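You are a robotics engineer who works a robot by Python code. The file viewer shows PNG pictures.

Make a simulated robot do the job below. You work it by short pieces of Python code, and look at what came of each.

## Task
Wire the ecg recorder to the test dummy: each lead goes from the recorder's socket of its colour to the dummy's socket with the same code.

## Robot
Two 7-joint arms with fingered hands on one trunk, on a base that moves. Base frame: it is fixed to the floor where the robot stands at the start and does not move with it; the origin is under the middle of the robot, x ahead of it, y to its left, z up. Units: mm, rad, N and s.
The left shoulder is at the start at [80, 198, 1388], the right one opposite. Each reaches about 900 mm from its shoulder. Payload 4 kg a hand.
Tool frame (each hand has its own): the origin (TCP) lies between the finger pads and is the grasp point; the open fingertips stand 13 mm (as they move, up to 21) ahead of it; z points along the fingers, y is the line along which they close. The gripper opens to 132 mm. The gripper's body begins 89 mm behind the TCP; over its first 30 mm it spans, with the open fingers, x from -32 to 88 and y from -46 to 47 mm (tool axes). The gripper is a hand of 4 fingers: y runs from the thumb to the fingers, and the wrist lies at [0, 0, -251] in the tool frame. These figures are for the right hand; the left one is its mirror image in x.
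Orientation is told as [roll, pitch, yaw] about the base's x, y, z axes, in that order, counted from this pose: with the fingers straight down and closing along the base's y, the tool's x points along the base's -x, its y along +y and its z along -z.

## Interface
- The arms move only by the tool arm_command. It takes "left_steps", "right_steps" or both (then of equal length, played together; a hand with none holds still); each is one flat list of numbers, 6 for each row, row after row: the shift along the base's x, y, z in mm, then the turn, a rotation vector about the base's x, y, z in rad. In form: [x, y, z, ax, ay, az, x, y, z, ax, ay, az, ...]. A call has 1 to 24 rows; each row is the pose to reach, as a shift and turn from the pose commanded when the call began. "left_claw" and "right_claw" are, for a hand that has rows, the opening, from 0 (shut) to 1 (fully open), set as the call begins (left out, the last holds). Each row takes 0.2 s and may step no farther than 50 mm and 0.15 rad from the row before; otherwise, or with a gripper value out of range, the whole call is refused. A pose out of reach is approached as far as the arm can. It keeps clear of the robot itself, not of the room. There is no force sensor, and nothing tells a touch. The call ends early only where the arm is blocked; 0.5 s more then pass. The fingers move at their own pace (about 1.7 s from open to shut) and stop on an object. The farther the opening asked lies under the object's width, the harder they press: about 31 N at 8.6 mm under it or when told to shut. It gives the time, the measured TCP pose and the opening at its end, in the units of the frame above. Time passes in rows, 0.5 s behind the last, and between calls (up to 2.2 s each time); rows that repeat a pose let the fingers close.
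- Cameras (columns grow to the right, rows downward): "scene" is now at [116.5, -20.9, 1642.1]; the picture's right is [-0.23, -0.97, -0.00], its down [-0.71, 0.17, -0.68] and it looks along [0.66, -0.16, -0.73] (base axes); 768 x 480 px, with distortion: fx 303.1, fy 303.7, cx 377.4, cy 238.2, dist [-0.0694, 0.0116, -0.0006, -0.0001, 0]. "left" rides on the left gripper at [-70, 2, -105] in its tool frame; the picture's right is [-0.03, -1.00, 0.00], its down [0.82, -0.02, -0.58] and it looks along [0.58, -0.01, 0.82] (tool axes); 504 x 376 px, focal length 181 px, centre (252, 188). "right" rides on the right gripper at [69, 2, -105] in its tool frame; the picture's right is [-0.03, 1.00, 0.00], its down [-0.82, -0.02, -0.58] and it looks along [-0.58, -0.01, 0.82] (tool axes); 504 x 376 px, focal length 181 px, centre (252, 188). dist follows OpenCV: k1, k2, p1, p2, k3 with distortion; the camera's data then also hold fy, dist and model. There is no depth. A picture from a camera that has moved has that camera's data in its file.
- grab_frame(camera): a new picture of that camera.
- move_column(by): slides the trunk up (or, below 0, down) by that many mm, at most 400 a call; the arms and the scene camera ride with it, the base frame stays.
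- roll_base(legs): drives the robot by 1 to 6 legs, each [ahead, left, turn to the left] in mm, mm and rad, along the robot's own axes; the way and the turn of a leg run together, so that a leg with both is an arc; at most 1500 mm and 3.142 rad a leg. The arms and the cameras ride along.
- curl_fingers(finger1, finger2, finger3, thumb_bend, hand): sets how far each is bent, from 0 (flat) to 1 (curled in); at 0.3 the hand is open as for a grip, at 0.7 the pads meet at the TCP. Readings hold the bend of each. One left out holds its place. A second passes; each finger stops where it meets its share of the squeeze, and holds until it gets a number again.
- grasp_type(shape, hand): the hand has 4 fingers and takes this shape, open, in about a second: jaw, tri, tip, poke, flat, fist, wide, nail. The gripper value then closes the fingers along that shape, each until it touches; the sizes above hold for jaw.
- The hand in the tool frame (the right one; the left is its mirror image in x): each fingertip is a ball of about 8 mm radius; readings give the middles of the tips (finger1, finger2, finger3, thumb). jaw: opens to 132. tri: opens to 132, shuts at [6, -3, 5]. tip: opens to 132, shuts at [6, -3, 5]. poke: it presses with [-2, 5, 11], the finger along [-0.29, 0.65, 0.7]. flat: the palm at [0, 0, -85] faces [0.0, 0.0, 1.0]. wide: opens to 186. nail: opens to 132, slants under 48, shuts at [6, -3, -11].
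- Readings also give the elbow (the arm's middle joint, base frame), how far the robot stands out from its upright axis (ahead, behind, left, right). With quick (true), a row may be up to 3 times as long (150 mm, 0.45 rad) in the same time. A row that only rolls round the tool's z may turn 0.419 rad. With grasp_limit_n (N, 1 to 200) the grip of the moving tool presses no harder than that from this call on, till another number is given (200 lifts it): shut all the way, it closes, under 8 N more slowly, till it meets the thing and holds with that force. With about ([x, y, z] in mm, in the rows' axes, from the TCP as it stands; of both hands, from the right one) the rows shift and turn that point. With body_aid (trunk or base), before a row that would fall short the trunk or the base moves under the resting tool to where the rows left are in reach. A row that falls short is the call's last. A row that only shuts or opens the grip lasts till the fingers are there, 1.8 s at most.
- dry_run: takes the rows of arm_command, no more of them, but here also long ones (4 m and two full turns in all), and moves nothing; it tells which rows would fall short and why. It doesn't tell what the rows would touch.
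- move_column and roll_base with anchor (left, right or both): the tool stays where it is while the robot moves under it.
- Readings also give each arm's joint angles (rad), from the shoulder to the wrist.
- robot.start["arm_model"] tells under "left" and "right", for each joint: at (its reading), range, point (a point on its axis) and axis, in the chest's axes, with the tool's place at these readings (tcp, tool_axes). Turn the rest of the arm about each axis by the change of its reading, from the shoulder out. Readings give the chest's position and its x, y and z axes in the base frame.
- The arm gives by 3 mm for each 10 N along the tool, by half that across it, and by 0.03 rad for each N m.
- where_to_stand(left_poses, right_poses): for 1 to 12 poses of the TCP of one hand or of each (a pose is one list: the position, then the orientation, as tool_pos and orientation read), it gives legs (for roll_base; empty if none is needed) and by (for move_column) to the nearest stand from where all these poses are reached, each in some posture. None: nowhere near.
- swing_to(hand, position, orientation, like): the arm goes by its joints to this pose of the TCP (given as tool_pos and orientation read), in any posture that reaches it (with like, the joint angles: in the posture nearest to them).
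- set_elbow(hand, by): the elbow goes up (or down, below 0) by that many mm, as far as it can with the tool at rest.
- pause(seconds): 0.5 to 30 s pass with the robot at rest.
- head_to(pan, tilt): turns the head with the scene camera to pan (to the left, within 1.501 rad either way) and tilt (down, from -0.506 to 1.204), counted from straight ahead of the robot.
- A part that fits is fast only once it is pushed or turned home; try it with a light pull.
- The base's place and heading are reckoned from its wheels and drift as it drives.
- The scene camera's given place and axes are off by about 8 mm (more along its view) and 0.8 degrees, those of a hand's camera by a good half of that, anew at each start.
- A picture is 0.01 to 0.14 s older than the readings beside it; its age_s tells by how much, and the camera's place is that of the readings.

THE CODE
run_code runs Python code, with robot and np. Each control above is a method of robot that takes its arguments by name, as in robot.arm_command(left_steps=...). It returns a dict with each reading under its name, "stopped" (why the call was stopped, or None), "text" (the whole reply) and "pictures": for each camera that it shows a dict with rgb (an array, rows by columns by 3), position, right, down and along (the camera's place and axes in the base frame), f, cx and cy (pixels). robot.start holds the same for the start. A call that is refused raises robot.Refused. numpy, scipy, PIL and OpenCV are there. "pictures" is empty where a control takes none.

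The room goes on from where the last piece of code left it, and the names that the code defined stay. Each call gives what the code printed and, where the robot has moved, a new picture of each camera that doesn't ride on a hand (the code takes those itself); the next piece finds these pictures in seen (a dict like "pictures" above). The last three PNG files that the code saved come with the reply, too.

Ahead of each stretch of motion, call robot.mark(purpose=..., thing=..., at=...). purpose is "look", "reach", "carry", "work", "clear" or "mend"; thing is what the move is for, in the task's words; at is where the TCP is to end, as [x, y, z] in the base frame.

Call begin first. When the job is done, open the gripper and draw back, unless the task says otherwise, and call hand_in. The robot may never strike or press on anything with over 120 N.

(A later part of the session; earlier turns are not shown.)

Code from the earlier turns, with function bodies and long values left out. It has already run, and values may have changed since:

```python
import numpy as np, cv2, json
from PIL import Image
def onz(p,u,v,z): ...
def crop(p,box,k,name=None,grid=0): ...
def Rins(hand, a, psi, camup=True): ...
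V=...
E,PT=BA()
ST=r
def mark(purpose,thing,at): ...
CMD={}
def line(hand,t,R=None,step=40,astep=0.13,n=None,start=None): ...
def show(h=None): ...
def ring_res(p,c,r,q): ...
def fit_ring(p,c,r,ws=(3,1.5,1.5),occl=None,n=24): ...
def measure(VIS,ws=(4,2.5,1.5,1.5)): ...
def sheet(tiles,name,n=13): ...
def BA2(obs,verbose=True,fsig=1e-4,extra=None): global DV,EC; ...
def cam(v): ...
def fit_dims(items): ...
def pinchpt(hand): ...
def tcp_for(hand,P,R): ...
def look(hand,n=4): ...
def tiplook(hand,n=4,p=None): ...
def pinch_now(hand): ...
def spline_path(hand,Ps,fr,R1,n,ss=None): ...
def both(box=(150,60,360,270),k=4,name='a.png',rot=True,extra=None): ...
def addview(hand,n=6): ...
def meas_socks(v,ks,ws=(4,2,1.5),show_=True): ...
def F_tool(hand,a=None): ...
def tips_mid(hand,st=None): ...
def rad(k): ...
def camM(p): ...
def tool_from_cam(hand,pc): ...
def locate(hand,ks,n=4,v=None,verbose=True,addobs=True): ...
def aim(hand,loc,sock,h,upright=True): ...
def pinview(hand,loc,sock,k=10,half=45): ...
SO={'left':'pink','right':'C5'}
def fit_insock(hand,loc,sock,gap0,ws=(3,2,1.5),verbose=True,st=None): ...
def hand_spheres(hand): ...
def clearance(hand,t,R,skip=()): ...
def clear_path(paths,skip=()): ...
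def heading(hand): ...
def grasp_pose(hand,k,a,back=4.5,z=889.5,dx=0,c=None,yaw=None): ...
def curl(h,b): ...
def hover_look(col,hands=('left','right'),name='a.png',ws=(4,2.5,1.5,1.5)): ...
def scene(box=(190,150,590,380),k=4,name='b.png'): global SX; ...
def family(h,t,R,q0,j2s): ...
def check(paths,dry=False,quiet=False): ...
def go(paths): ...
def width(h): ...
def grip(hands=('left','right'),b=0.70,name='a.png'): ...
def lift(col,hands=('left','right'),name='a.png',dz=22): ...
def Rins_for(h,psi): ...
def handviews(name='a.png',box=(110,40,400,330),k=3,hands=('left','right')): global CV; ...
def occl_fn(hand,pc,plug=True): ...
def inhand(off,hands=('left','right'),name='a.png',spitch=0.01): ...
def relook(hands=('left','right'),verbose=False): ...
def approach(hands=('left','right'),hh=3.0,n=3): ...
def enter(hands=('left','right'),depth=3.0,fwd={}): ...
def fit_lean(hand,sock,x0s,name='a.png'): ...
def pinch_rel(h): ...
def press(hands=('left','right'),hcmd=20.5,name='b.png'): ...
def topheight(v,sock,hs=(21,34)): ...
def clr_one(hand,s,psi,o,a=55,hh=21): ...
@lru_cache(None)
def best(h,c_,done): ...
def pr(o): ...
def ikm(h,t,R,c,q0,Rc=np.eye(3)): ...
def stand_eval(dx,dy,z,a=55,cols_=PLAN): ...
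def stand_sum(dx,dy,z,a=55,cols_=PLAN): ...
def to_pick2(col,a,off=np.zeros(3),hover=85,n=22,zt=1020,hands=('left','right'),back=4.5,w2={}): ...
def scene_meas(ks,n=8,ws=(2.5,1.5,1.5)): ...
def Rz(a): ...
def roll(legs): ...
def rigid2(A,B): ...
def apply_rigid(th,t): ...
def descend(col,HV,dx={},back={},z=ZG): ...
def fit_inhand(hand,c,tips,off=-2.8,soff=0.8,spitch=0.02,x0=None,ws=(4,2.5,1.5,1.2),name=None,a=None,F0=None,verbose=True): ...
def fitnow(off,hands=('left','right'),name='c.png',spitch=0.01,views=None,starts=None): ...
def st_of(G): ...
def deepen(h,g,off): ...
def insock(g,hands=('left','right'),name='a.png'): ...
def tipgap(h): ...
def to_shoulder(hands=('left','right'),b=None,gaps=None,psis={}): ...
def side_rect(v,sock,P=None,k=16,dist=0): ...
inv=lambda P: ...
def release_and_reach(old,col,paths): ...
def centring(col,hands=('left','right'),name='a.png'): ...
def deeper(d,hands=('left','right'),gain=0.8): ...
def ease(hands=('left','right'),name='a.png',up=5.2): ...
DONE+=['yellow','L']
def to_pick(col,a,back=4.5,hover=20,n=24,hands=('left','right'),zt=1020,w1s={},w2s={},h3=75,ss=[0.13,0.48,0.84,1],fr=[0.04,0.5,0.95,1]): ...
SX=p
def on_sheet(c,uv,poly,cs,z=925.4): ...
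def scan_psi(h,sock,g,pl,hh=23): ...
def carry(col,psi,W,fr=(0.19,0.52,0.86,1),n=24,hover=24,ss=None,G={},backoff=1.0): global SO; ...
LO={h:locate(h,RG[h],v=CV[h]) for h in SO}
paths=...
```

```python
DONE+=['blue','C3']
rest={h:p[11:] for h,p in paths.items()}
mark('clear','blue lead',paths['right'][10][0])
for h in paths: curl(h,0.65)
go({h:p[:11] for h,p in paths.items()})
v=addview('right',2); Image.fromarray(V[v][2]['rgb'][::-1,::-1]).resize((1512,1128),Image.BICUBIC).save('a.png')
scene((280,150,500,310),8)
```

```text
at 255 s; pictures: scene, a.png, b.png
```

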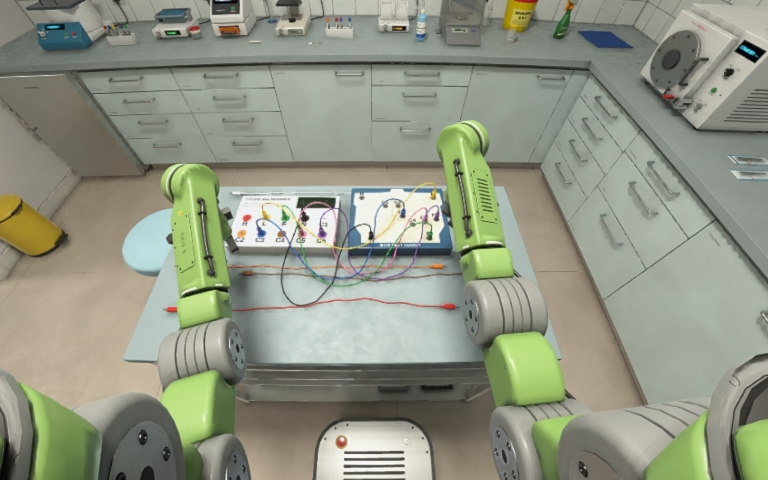

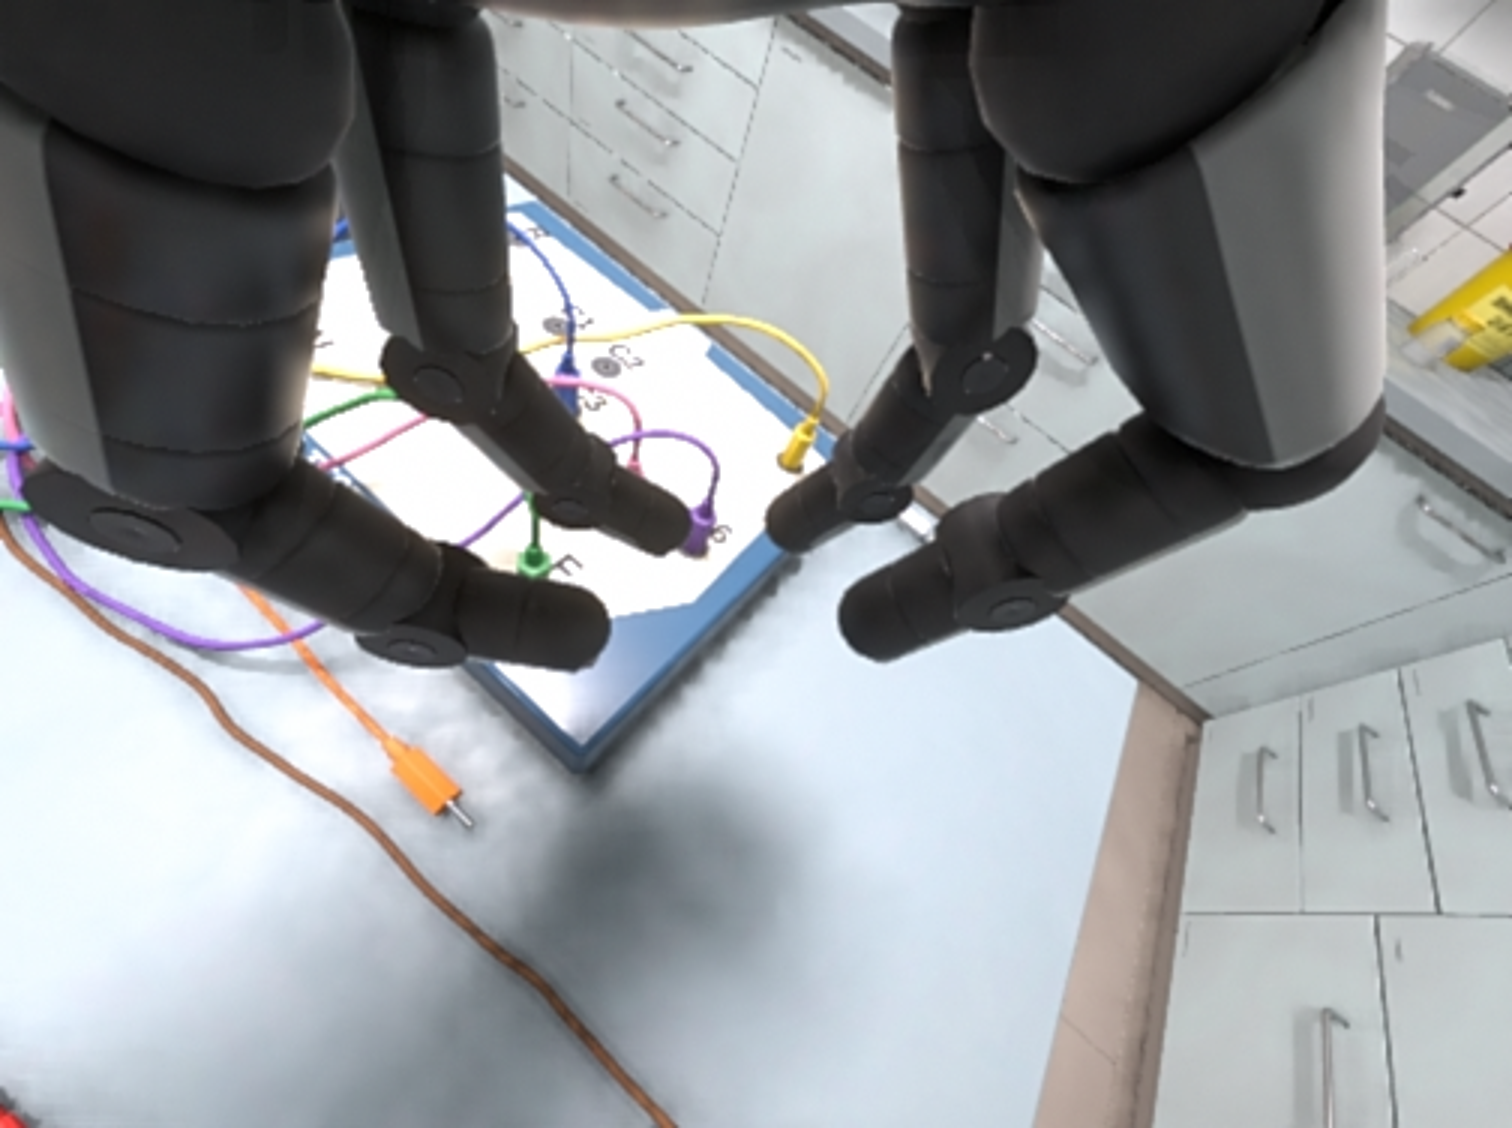

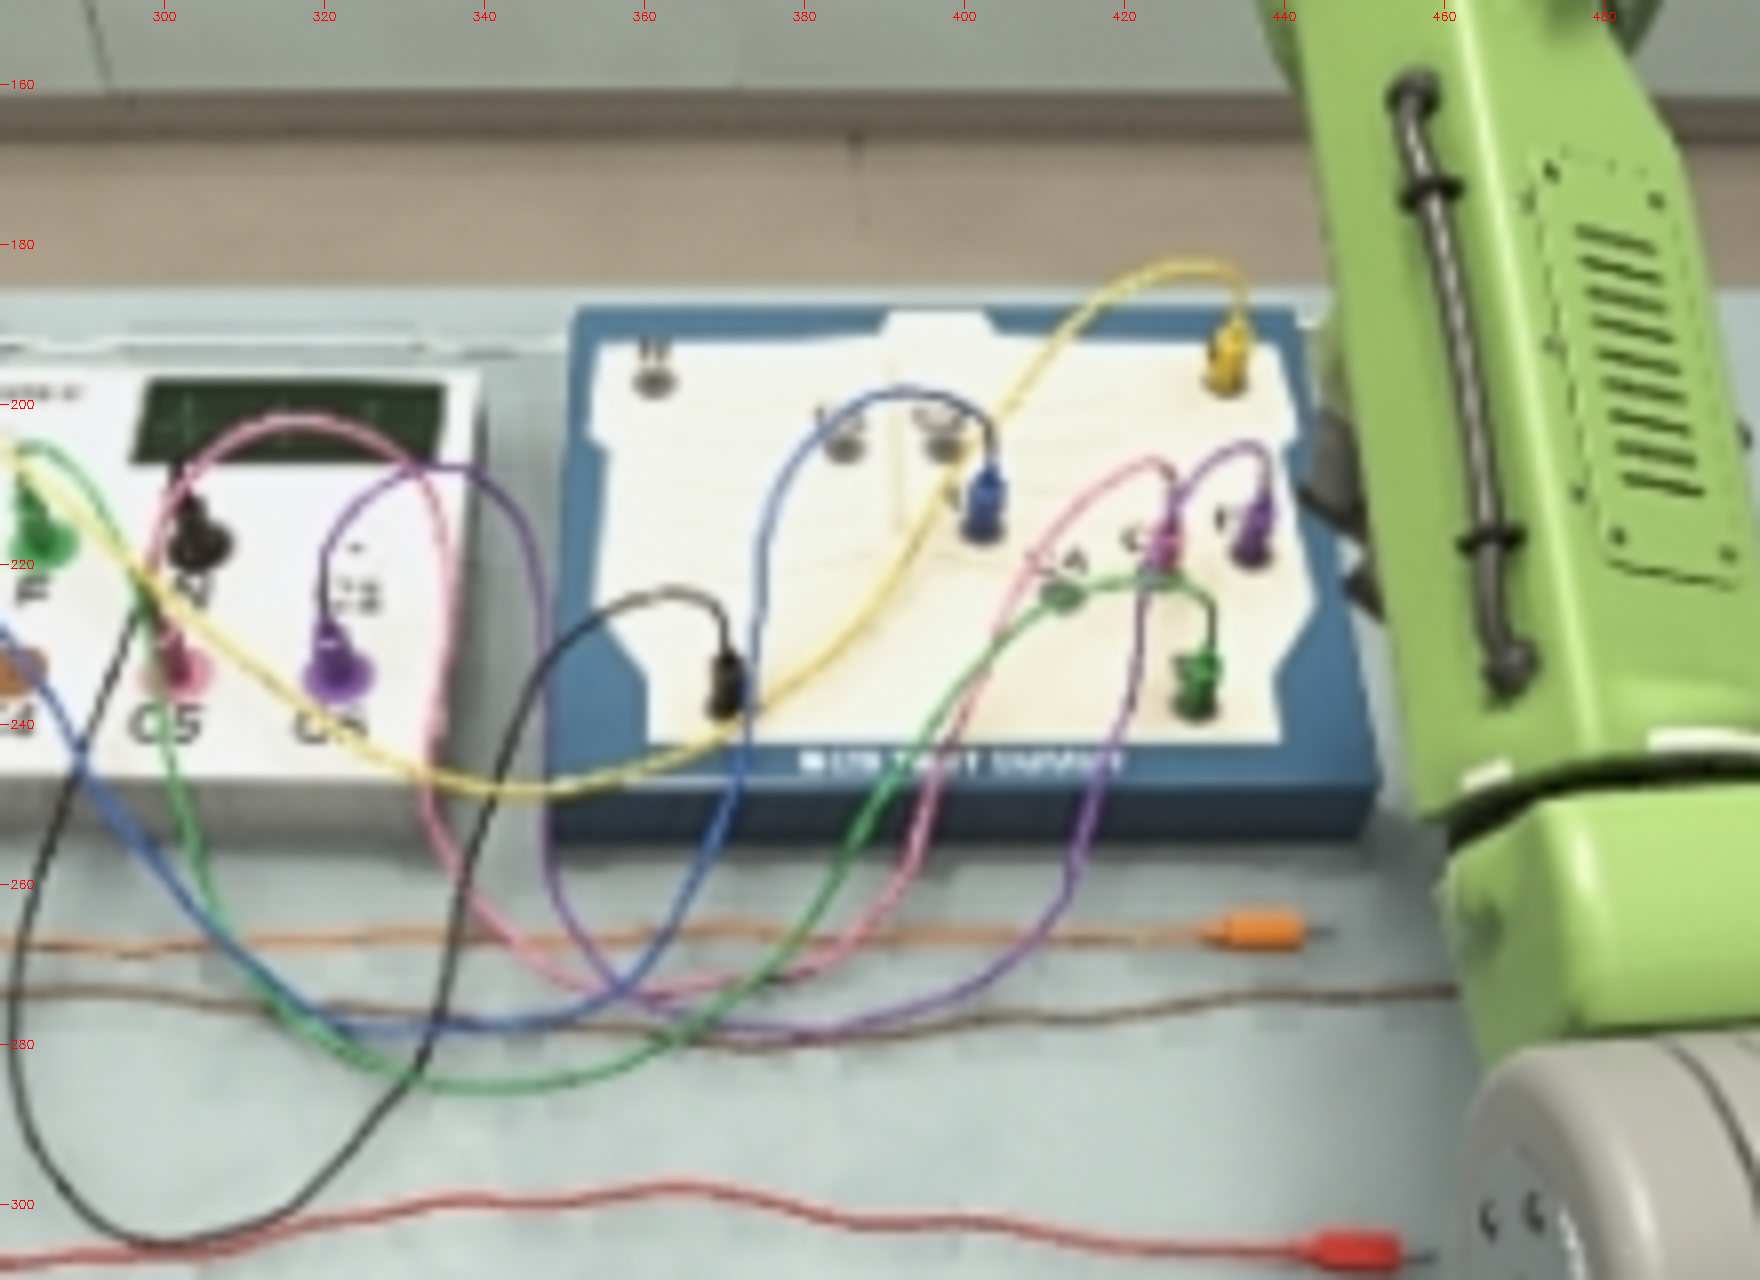

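```python
VM=v; SXM=SX
mark('reach','plugs of the brown lead',rest['left'][-1][0]); go(rest)
HV=hover_look('brown',ws=(5,3,2,1.5,1.5)); show()
for h in HV: print(h,'lateral',(HV[h][0]-HV[h][2]-pinch_now(h))[0])
scene((190,160,480,320),6)
```

```text
left p_brownL shift [-0.83  2.08  0.  ] yaw 90.0 res 0.18 n 74 bias [-0.64 -1.08  0.62]
right p_brownR shift [-2.56  0.36  0.  ] yaw -91.8 res 0.26 n 71 bias [ 1.1   0.63 -0.4 ]
left t [855.36 159.55 928.1 ] err [-1.14 -1.19  0.78] [2.16 1.1  4.25] q [-0.106, 0.106, 0.705, 0.606, -0.361, -1.929, -2.321] 
   w 40.4 [0.62, 0.65, 0.65, 0.4] [[-17.9, 27.1, -11.5], [18.5, 17.1, 5.4], [17.9, -17.4, 6.7], [-17.9, -28.1, -10.4]]
right t [ 856.74 -585.02  927.  ] err [ 2.11  1.08 -0.32] [-0.16  0.54 -1.27] q [-0.054, 0.101, 0.719, 0.59, -0.415, -1.84, -2.4] 
   w 41.2 [0.62, 0.65, 0.64, 0.4] [[17.7, 28.1, -10.0], [-17.5, 16.4, 4.9], [-18.3, -17.1, 5.3], [18.4, -28.3, -10.3]]
left lateral -0.20678637989942672
right lateral -3.64495800791326
at 258 s; pictures: scene, a.png, b.png
```

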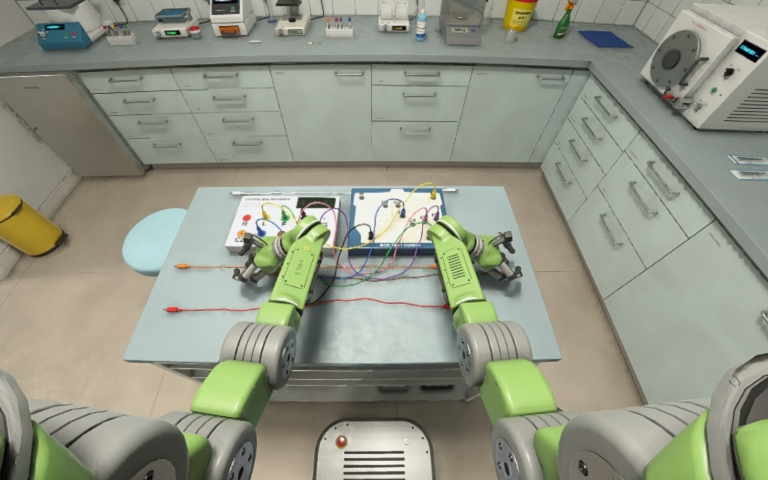

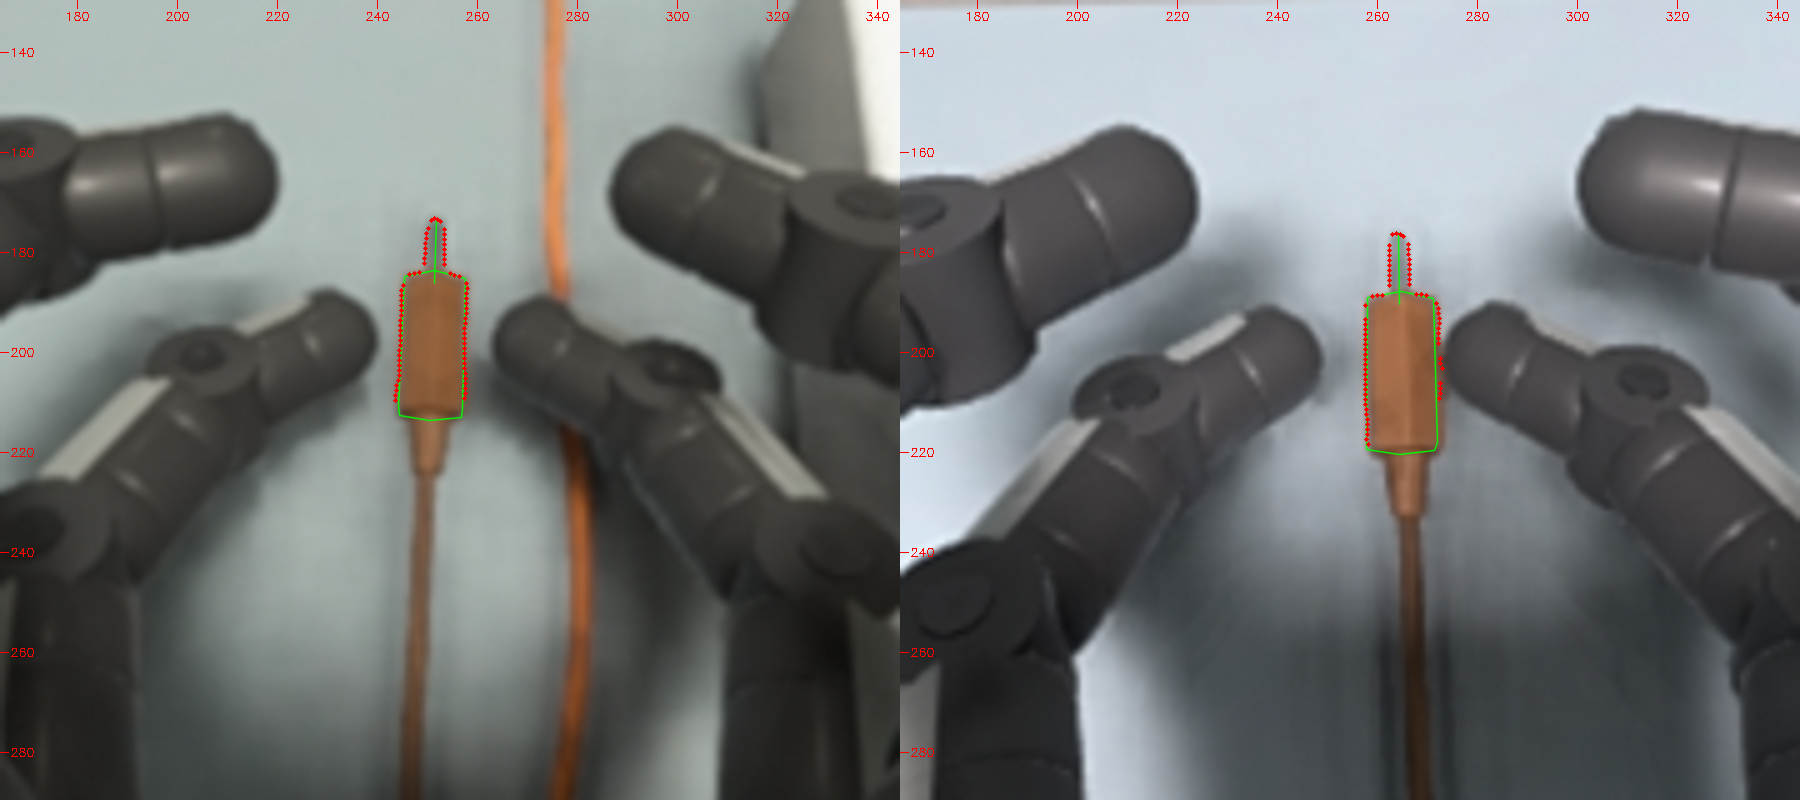

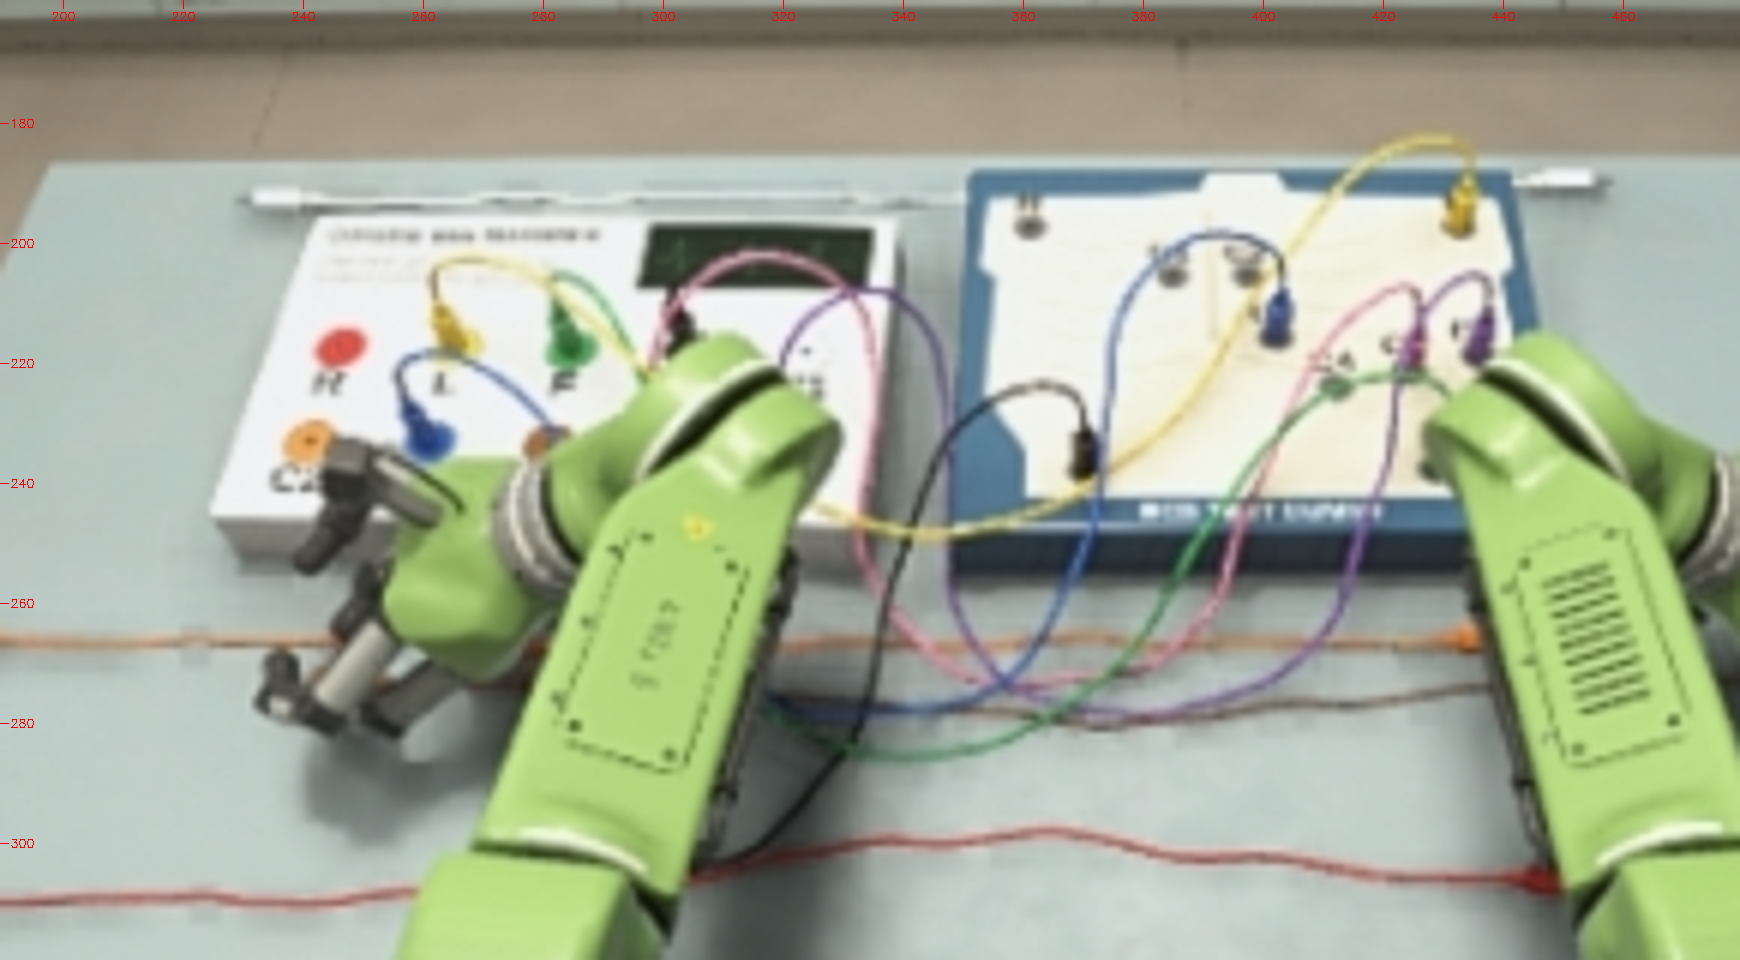

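```python
descend('brown',HV,dx={'left':-0.2,'right':-0.7},back={'right':5.0,'left':5.0},z={'left':888.9,'right':889.3}); CE=centring('brown')
```

```text
down {'left': [0.3, -0.9, 1.3], 'right': [0.3, 1.4, -0.4]}
left plug y in tool 0.40 along 3.1 yaw 0.1 [[18.5, 17.1, 5.4], [17.7, -15.6, 4.3]]
right plug y in tool -0.70 along 3.4 yaw 2.7 [[-17.6, 17.5, 5.0], [-17.7, -16.0, 6.1]]
at 260 s; pictures: scene, a.png
```

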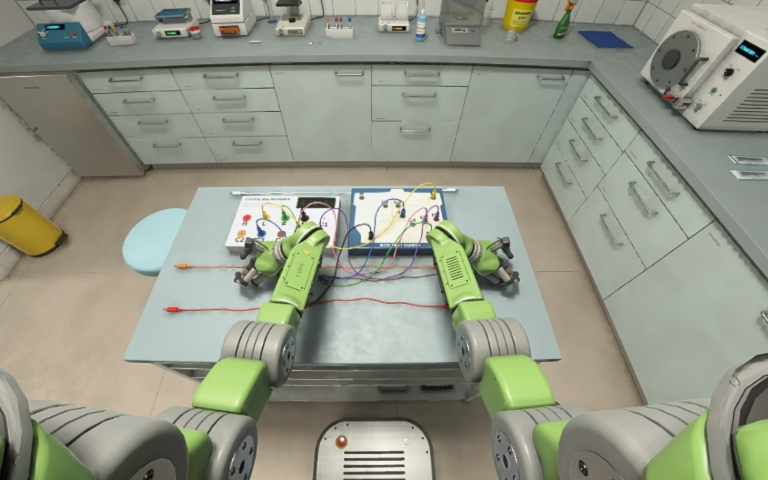

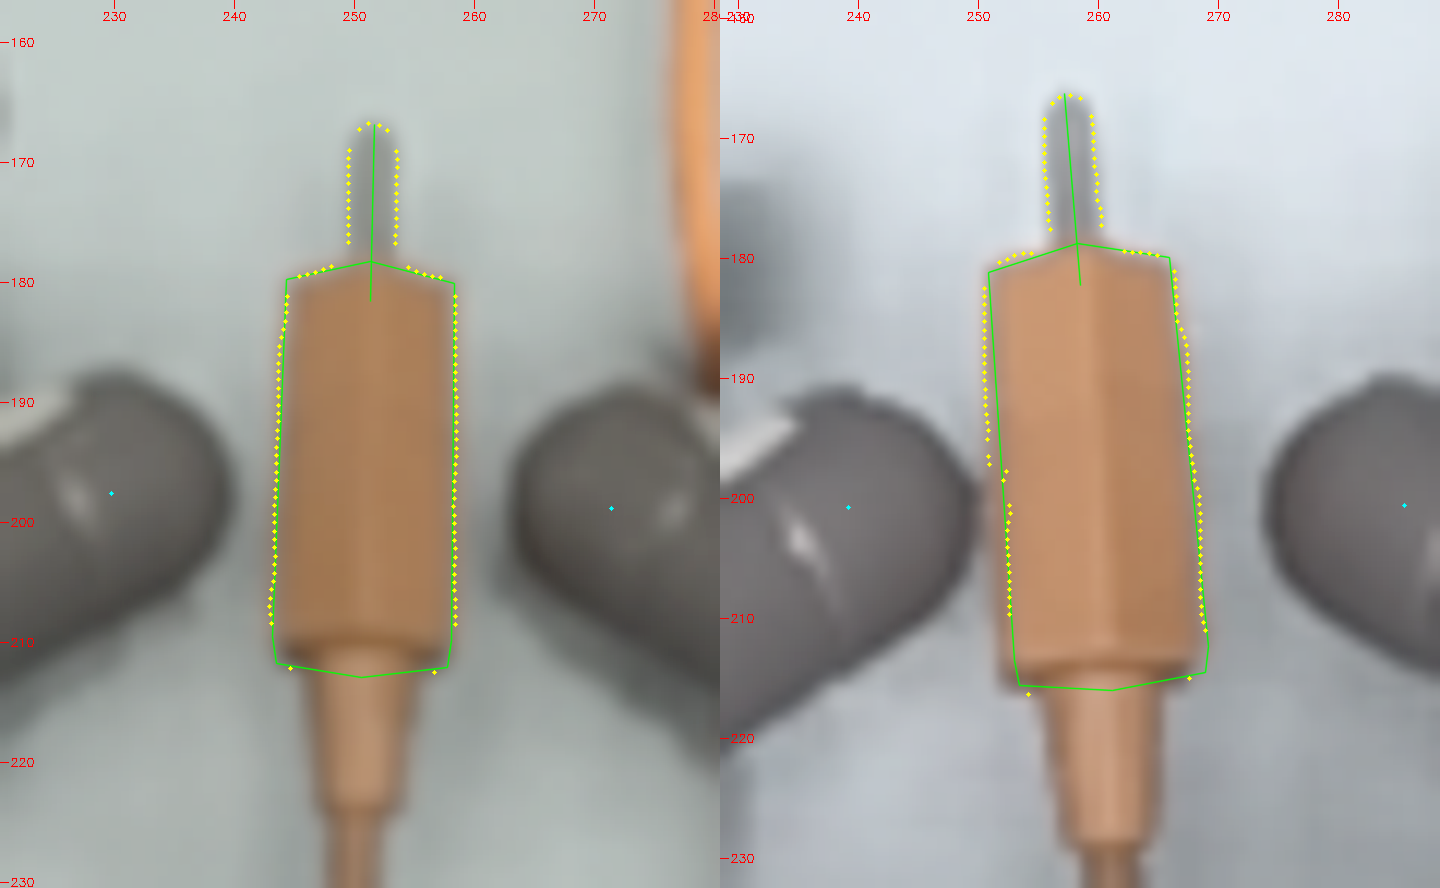

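```python
go({'right':line('right',CMD['right'][0]+[1.7,0.5,0],n=1)}); CE=centring('brown',('right',),name='c.png')
grip(name='b.png'); GST=ST
assert all(22<width(h)<27.5 for h in CMD)
lift('brown')
```

```text
right plug y in tool -0.26 along 2.4 yaw 1.5 [[-17.6, 17.5, 5.0], [-17.9, -17.1, 4.8]]
left width 23.0 [[17.7, 11.7, 7.0], [17.9, -11.3, 6.5]] err [ 0.37 -0.63  1.77]
right width 24.4 [[-18.4, 14.8, 7.9], [-17.7, -9.6, 7.2]] err [0.73 1.07 0.66]
left width 23.0 [[17.7, 11.7, 7.0], [17.9, -11.3, 6.5]]
right width 24.6 [[-17.4, 17.5, 9.8], [-18.1, -6.8, 6.2]]
at 264 s; pictures: scene, c.png, b.png, a.png
```

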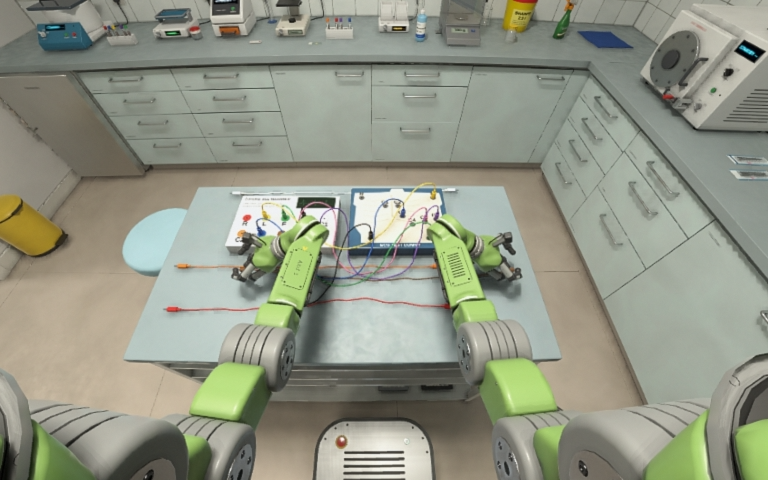

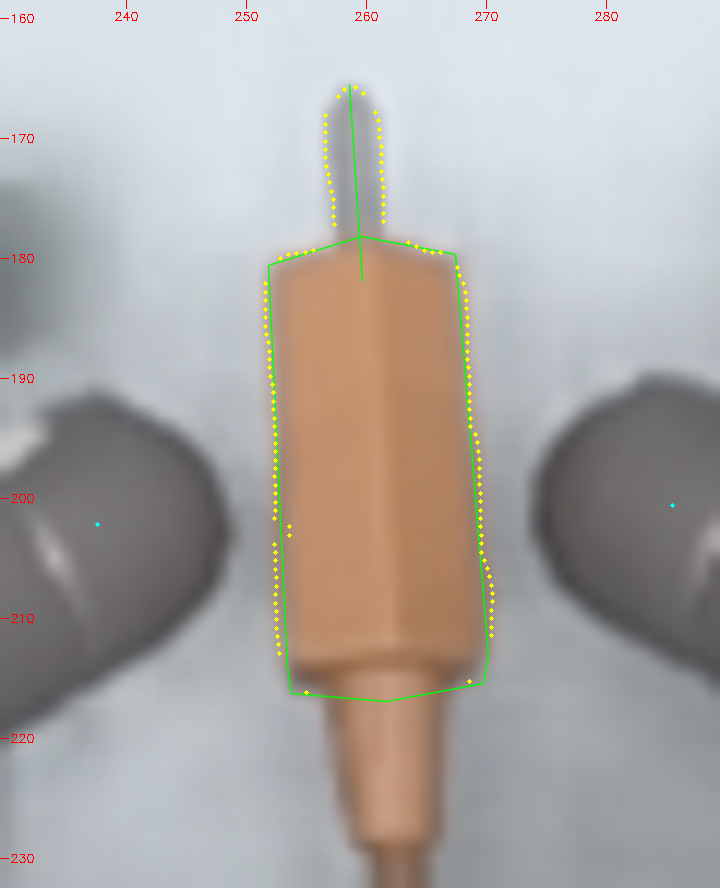

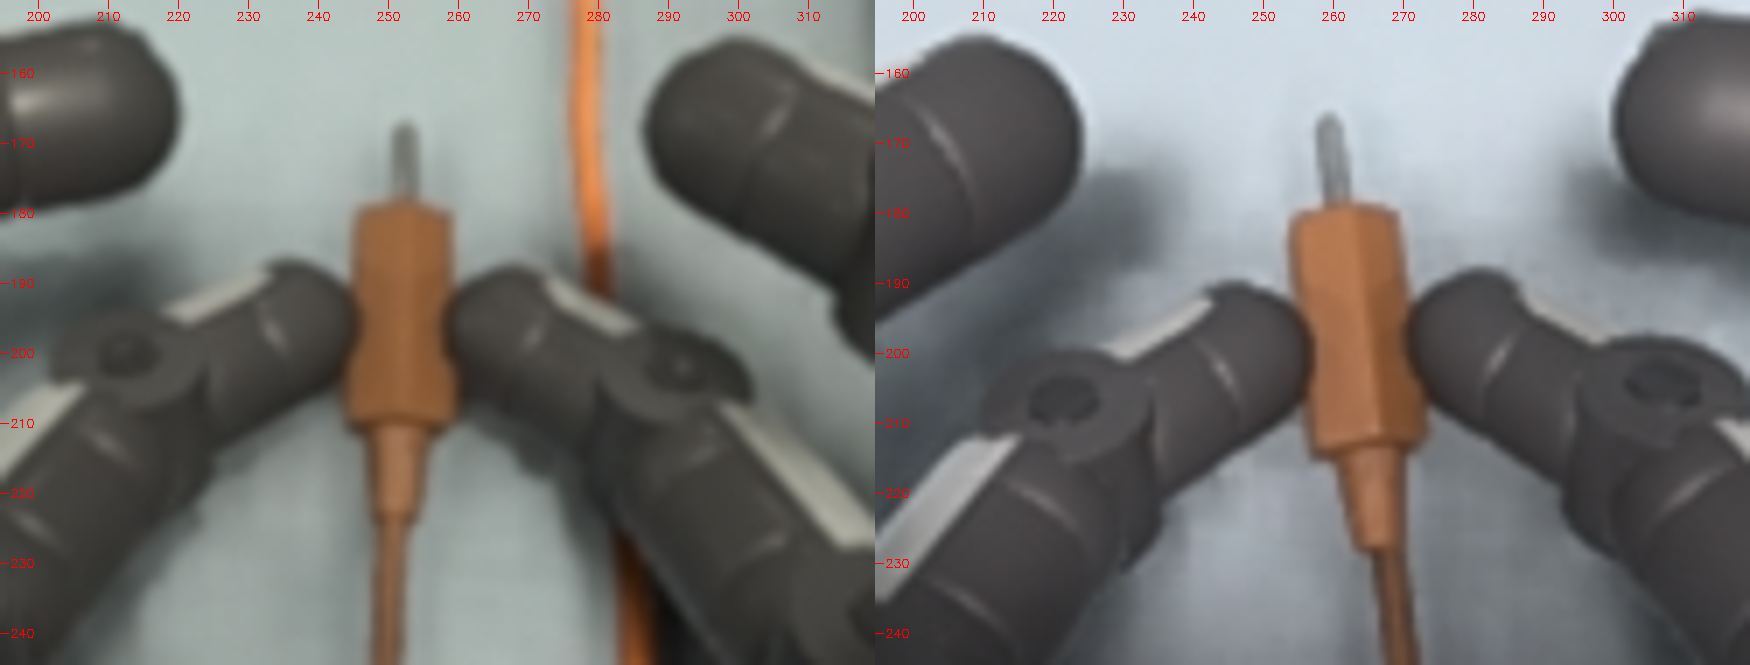

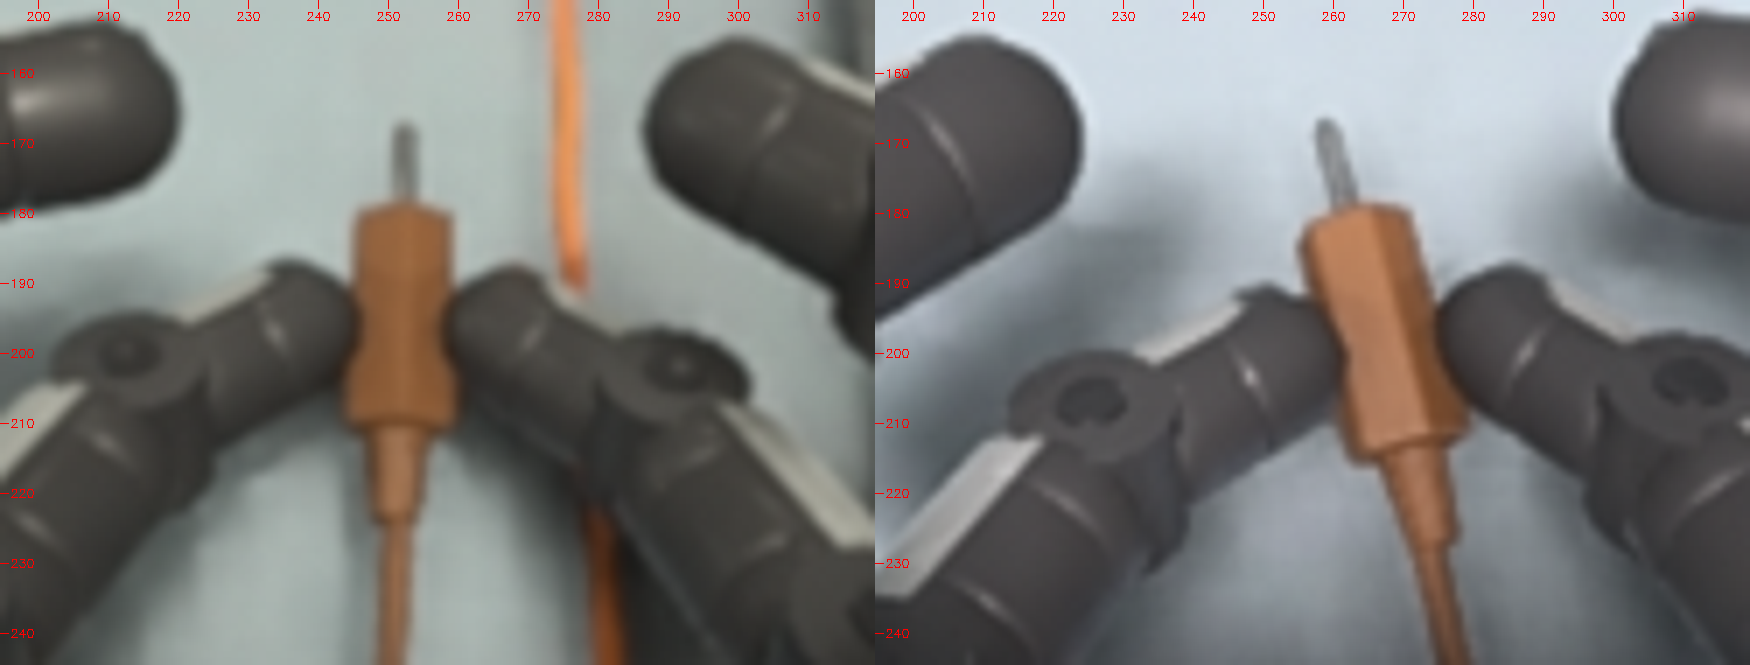

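```python
G=fitnow({'left':-3.5,'right':-3.2})
scan_psi('right','C4',G['right'],range(-60,11,5)); scan_psi('left','brown',G['left'],range(-20,21,5))
# cords near C4, triangulated from the stored mid-way view
def poly_px(c,pts): return [tuple(onz(c,u,v,925.4)[:2]) for u,v in pts]
f8=lambda x,y:(280+x/8-0.44,150+y/8-0.44)
pink=poly_px(SXM,[f8(*p) for p in[(1170,470),(1150,460),(1100,480),(1050,525),(1015,580),(985,660),(950,730),(925,800),(910,870)]])
green=poly_px(SXM,[f8(*p) for p in[(1210,620),(1190,592),(1150,580),(1090,585),(1030,615),(970,675),(910,760),(860,840)]])
f3=lambda u,v:(503-(u/3-0.33),375-(v/3-0.33))
for uv in[(625,395),(600,383),(560,380),(425,415),(370,443),(325,466)]: print('pink',on_sheet(cam(VM),f3(*uv),pink,SXM))
for uv in[(395,393),(350,403),(305,425)]: print('green',on_sheet(cam(VM),f3(*uv),green,SXM))
```

```text
left [ 2.02 -0.46 -3.51] [0.49 0.04 5.29] tip [ 5.44 -0.24 32.69] px [252.45 167.07] score 54
right [ 2.25  0.6  -3.01] [-0.07 11.25 19.6 ] tip [-4.95 -0.85 33.17] px [258.69 166.83] score 56
right -60 box 3.3 plugs 10.3 ik 0 J4 0.32 margin 67
right -55 box 3.3 plugs 11.2 ik 0 J4 0.37 margin 67
right -50 box 3.3 plugs 12.4 ik 0 J4 0.42 margin 66
right -45 box 3.3 plugs 13.2 ik 0 J4 0.46 margin 65
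right -40 box 3.3 plugs 11.1 ik 0 J4 0.50 margin 64
right -35 box 3.3 plugs 9.1 ik 0 J4 0.53 margin 63
right -30 box 3.3 plugs 7.9 ik 0 J4 0.56 margin 62
right -25 box 3.3 plugs 7.7 ik 0 J4 0.58 margin 60
right -20 box 3.3 plugs 7.5 ik 0 J4 0.60 margin 59
right -15 box 3.3 plugs 1.5 ik 0 J4 0.61 margin 57
right -10 box 3.3 plugs -4.4 ik 0 J4 0.62 margin 56
right -5 box 3.3 plugs -9.0 ik 0 J4 0.62 margin 56
right 0 box 3.3 plugs -9.0 ik 0 J4 0.61 margin 56
right 5 box 3.3 plugs -8.7 ik 0 J4 0.59 margin 56
right 10 box 3.3 plugs -3.9 ik 0 J4 0.58 margin 58
left -20 box 8.5 plugs 11.3 ik 0 J4 0.72 margin 47
left -15 box 8.4 plugs 11.9 ik 0 J4 0.74 margin 43
left -10 box 8.3 plugs 13.0 ik 0 J4 0.76 margin 41
left -5 box 8.3 plugs 14.6 ik 0 J4 0.78 margin 39
left 0 box 8.3 plugs 15.3 ik 0 J4 0.78 margin 39
left 5 box 8.3 plugs 13.5 ik 0 J4 0.78 margin 39
left 10 box 8.3 plugs 12.2 ik 0 J4 0.77 margin 41
left 15 box 8.3 plugs 11.4 ik 0 J4 0.76 margin 42
left 20 box 8.3 plugs 11.2 ik 0 J4 0.74 margin 45
pink (np.float64(1.7787250760131033), array([1009.43, -344.76,  990.26]))
pink (np.float64(0.12701306642562663), array([ 994.99, -344.13, 1003.07]))
pink (np.float64(0.1387585970898378), array([ 996.85, -322.05,  986.46]))
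pink (np.float64(0.4679291698762479), array([ 957.89, -290.02,  962.38]))
pink (np.float64(0.35692482236551243), array([ 939.06, -279.96,  949.14]))
pink (np.float64(0.36861290756281123), array([ 923.71, -271.08,  937.5 ]))
green (np.float64(0.08241823254877557), array([ 940.23, -308.75,  997.98]))
green (np.float64(0.19476466022900707), array([ 934.61, -287.49,  979.27]))
green (np.float64(0.06277820972333632), array([ 902.85, -345.03, 1036.87]))
at 264 s; pictures: c.png
```

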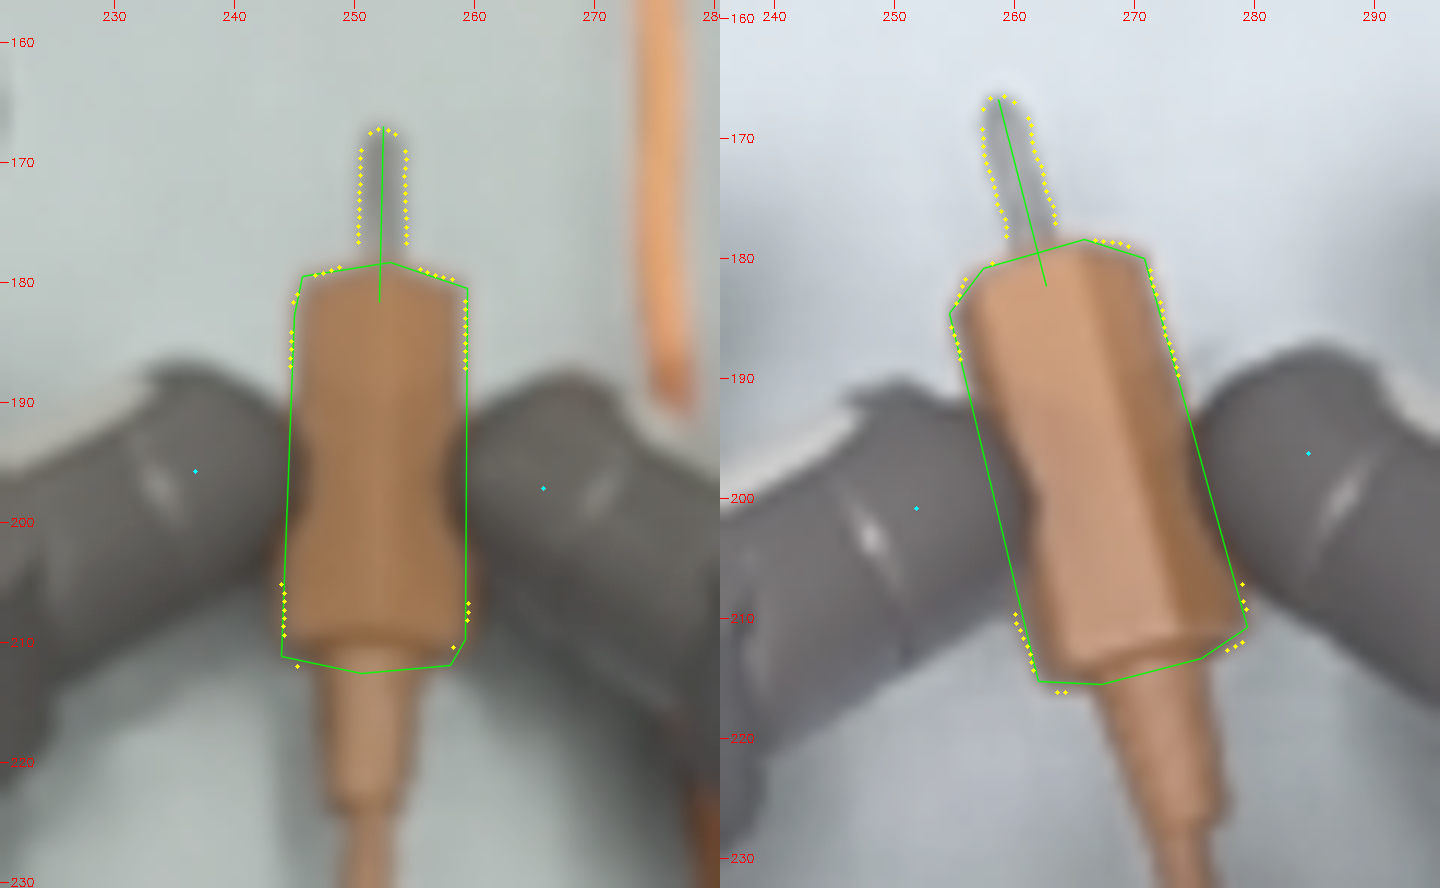

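```python
W={'left':[[850,138,985],[862,100,1022],[900,73,1010]],'right':[[850,-520,1000],[895,-390,1062],[990,-300,1035]]}
paths=carry('brown',{'left':-2,'right':-44},W,G=G,fr=(0.21,0.52,0.84,1))
clear_path(paths); print(check(paths,True))
print([round(np.linalg.norm(a[0]-b[0])) for a,b in zip(paths['left'],paths['right'])])
print([ (t+R@G['right']['tip']).round().tolist() for t,R in paths['right'][15:]])
for ps in(-25,-30,-35,-40,-45,-50):
    R=Rins('right',np.radians(57),np.radians(ps)); print(ps,'%.1f'%clearance('right',tcp_for('right',PT['s_C4']+[0,0,30],R),R)['plugs'])
```

```text
left {'table': '37@0', 'box': '22@0', 'plugs': '37@23'}
right {'table': '39@0', 'box': '35@23', 'plugs': '33@23'}
hands apart 194
left 24 step 15 0.122 ik 0.0 min [-0.09 -0.34  0.77  0.65 -0.31 -2.29 -2.32] max [ 0.19  0.06  1.28  1.05  0.58 -1.47 -1.37] end [ 0.19 -0.22  1.04  0.98  0.55 -1.47 -1.37] | trunk margin 32 row 19
right 24 step 31 0.159 ik 0.0 min [-0.35  0.01  0.77  0.51 -0.33 -2.54 -2.31] max [-0.06  0.29  1.28  0.7   0.5  -1.52  0.07] end [-0.34  0.08  0.92  0.7   0.   -1.52  0.07] | trunk margin 64 row 7
every row is in reach
False
[740, 731, 720, 706, 691, 674, 653, 626, 595, 562, 531, 504, 479, 452, 427, 406, 390, 381, 377, 373, 370, 369, 371, 377]
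[[964.0, -322.0, 1017.0], [981.0, -309.0, 1011.0], [989.0, -303.0, 1004.0], [990.0, -302.0, 997.0], [992.0, -302.0, 989.0], [994.0, -303.0, 981.0], [995.0, -305.0, 971.0], [996.0, -310.0, 961.0], [997.0, -318.0, 949.0]]
-25 13.3
-30 11.8
-35 10.5
-40 9.4
-45 8.6
-50 7.7
at 264 s; pictures: scene
```

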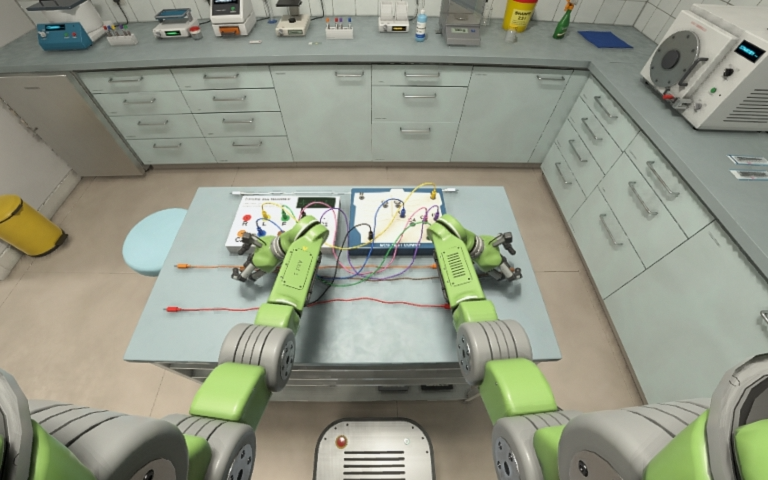

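```python
W['right'][2]=[999,-297,1038]
paths=carry('brown',{'left':-2,'right':-42},W,G=G,fr=(0.22,0.54,0.88,1),n=28)
clear_path(paths); assert check(paths)
mark('carry','brown lead',paths['left'][-1][0]); go(paths)
handviews(); scene((190,130,480,340),6)
show()
```

```text
left {'table': '35@0', 'box': '21@0', 'plugs': '37@27'}
right {'table': '37@0', 'box': '35@27', 'plugs': '32@27'}
hands apart 201
left 28 step 13 0.116 ik 0.3 min [-0.09 -0.38  0.76  0.64 -0.32 -2.28 -2.32] max [ 0.19  0.07  1.29  1.08  0.59 -1.47 -1.36] end [ 0.19 -0.22  1.04  0.97  0.54 -1.47 -1.37] | trunk margin 27 row 21
right 28 step 28 0.150 ik 0.4 min [-0.35 -0.    0.76  0.53 -0.34 -2.52 -2.32] max [-0.05  0.26  1.3   0.71  0.5  -1.5   0.02] end [-0.33  0.06  0.93  0.71  0.01 -1.5   0.02] | trunk margin 64 row 9
Traceback (most recent call last):
  File "code156", line 4, in <module>
    clear_path(paths); assert check(paths)
                              ~~~~~^^^^^^^
AssertionError
at 264 s; pictures: none, as the robot has not moved
```

```python
paths=carry('brown',{'left':-2,'right':-42},W,G=G,fr=(0.24,0.55,0.85,1),n=28)
clear_path(paths); assert check(paths)
mark('carry','brown lead',paths['left'][-1][0]); go(paths)
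handviews(); scene((190,130,480,340),6)
show()
```

```text
left {'table': '35@0', 'box': '21@0', 'plugs': '37@27'}
right {'table': '37@0', 'box': '35@27', 'plugs': '32@27'}
hands apart 199
left 28 step 13 0.098 ik 0.3 min [-0.09 -0.36  0.76  0.65 -0.31 -2.28 -2.32] max [ 0.19  0.07  1.29  1.05  0.58 -1.47 -1.37] end [ 0.19 -0.22  1.04  0.97  0.54 -1.47 -1.37] | trunk margin 30 row 21
right 28 step 28 0.127 ik 0.0 min [-0.34 -0.02  0.76  0.52 -0.33 -2.51 -2.31] max [-0.05  0.3   1.31  0.72  0.5  -1.5   0.02] end [-0.33  0.06  0.93  0.72  0.01 -1.5   0.02] | trunk margin 63 row 9
left t [943.19  67.94 977.1 ] err [ 1.   -1.7   3.05] [4.47 3.16 0.53] q [0.18, -0.236, 1.073, 0.963, 0.539, -1.478, -1.358] 
   w 40.3 [0.62, 0.67, 0.67, 0.44] [[-17.9, 27.1, -11.5], [17.5, 10.9, 6.7], [17.9, -11.3, 6.5], [-17.9, -28.1, -10.4]]
right t [ 978.98 -305.44  973.2 ] err [ 0.94  0.51 -1.02] [-1.87  1.82 -2.35] q [-0.33, 0.054, 0.962, 0.677, 0.003, -1.496, 0.023] 
   w 41.1 [0.62, 0.63, 0.71, 0.44] [[17.7, 28.1, -10.0], [-17.4, 17.5, 9.8], [-18.1, -7.0, 5.2], [18.4, -28.3, -10.3]]
at 271 s; pictures: scene, a.png, b.png
```

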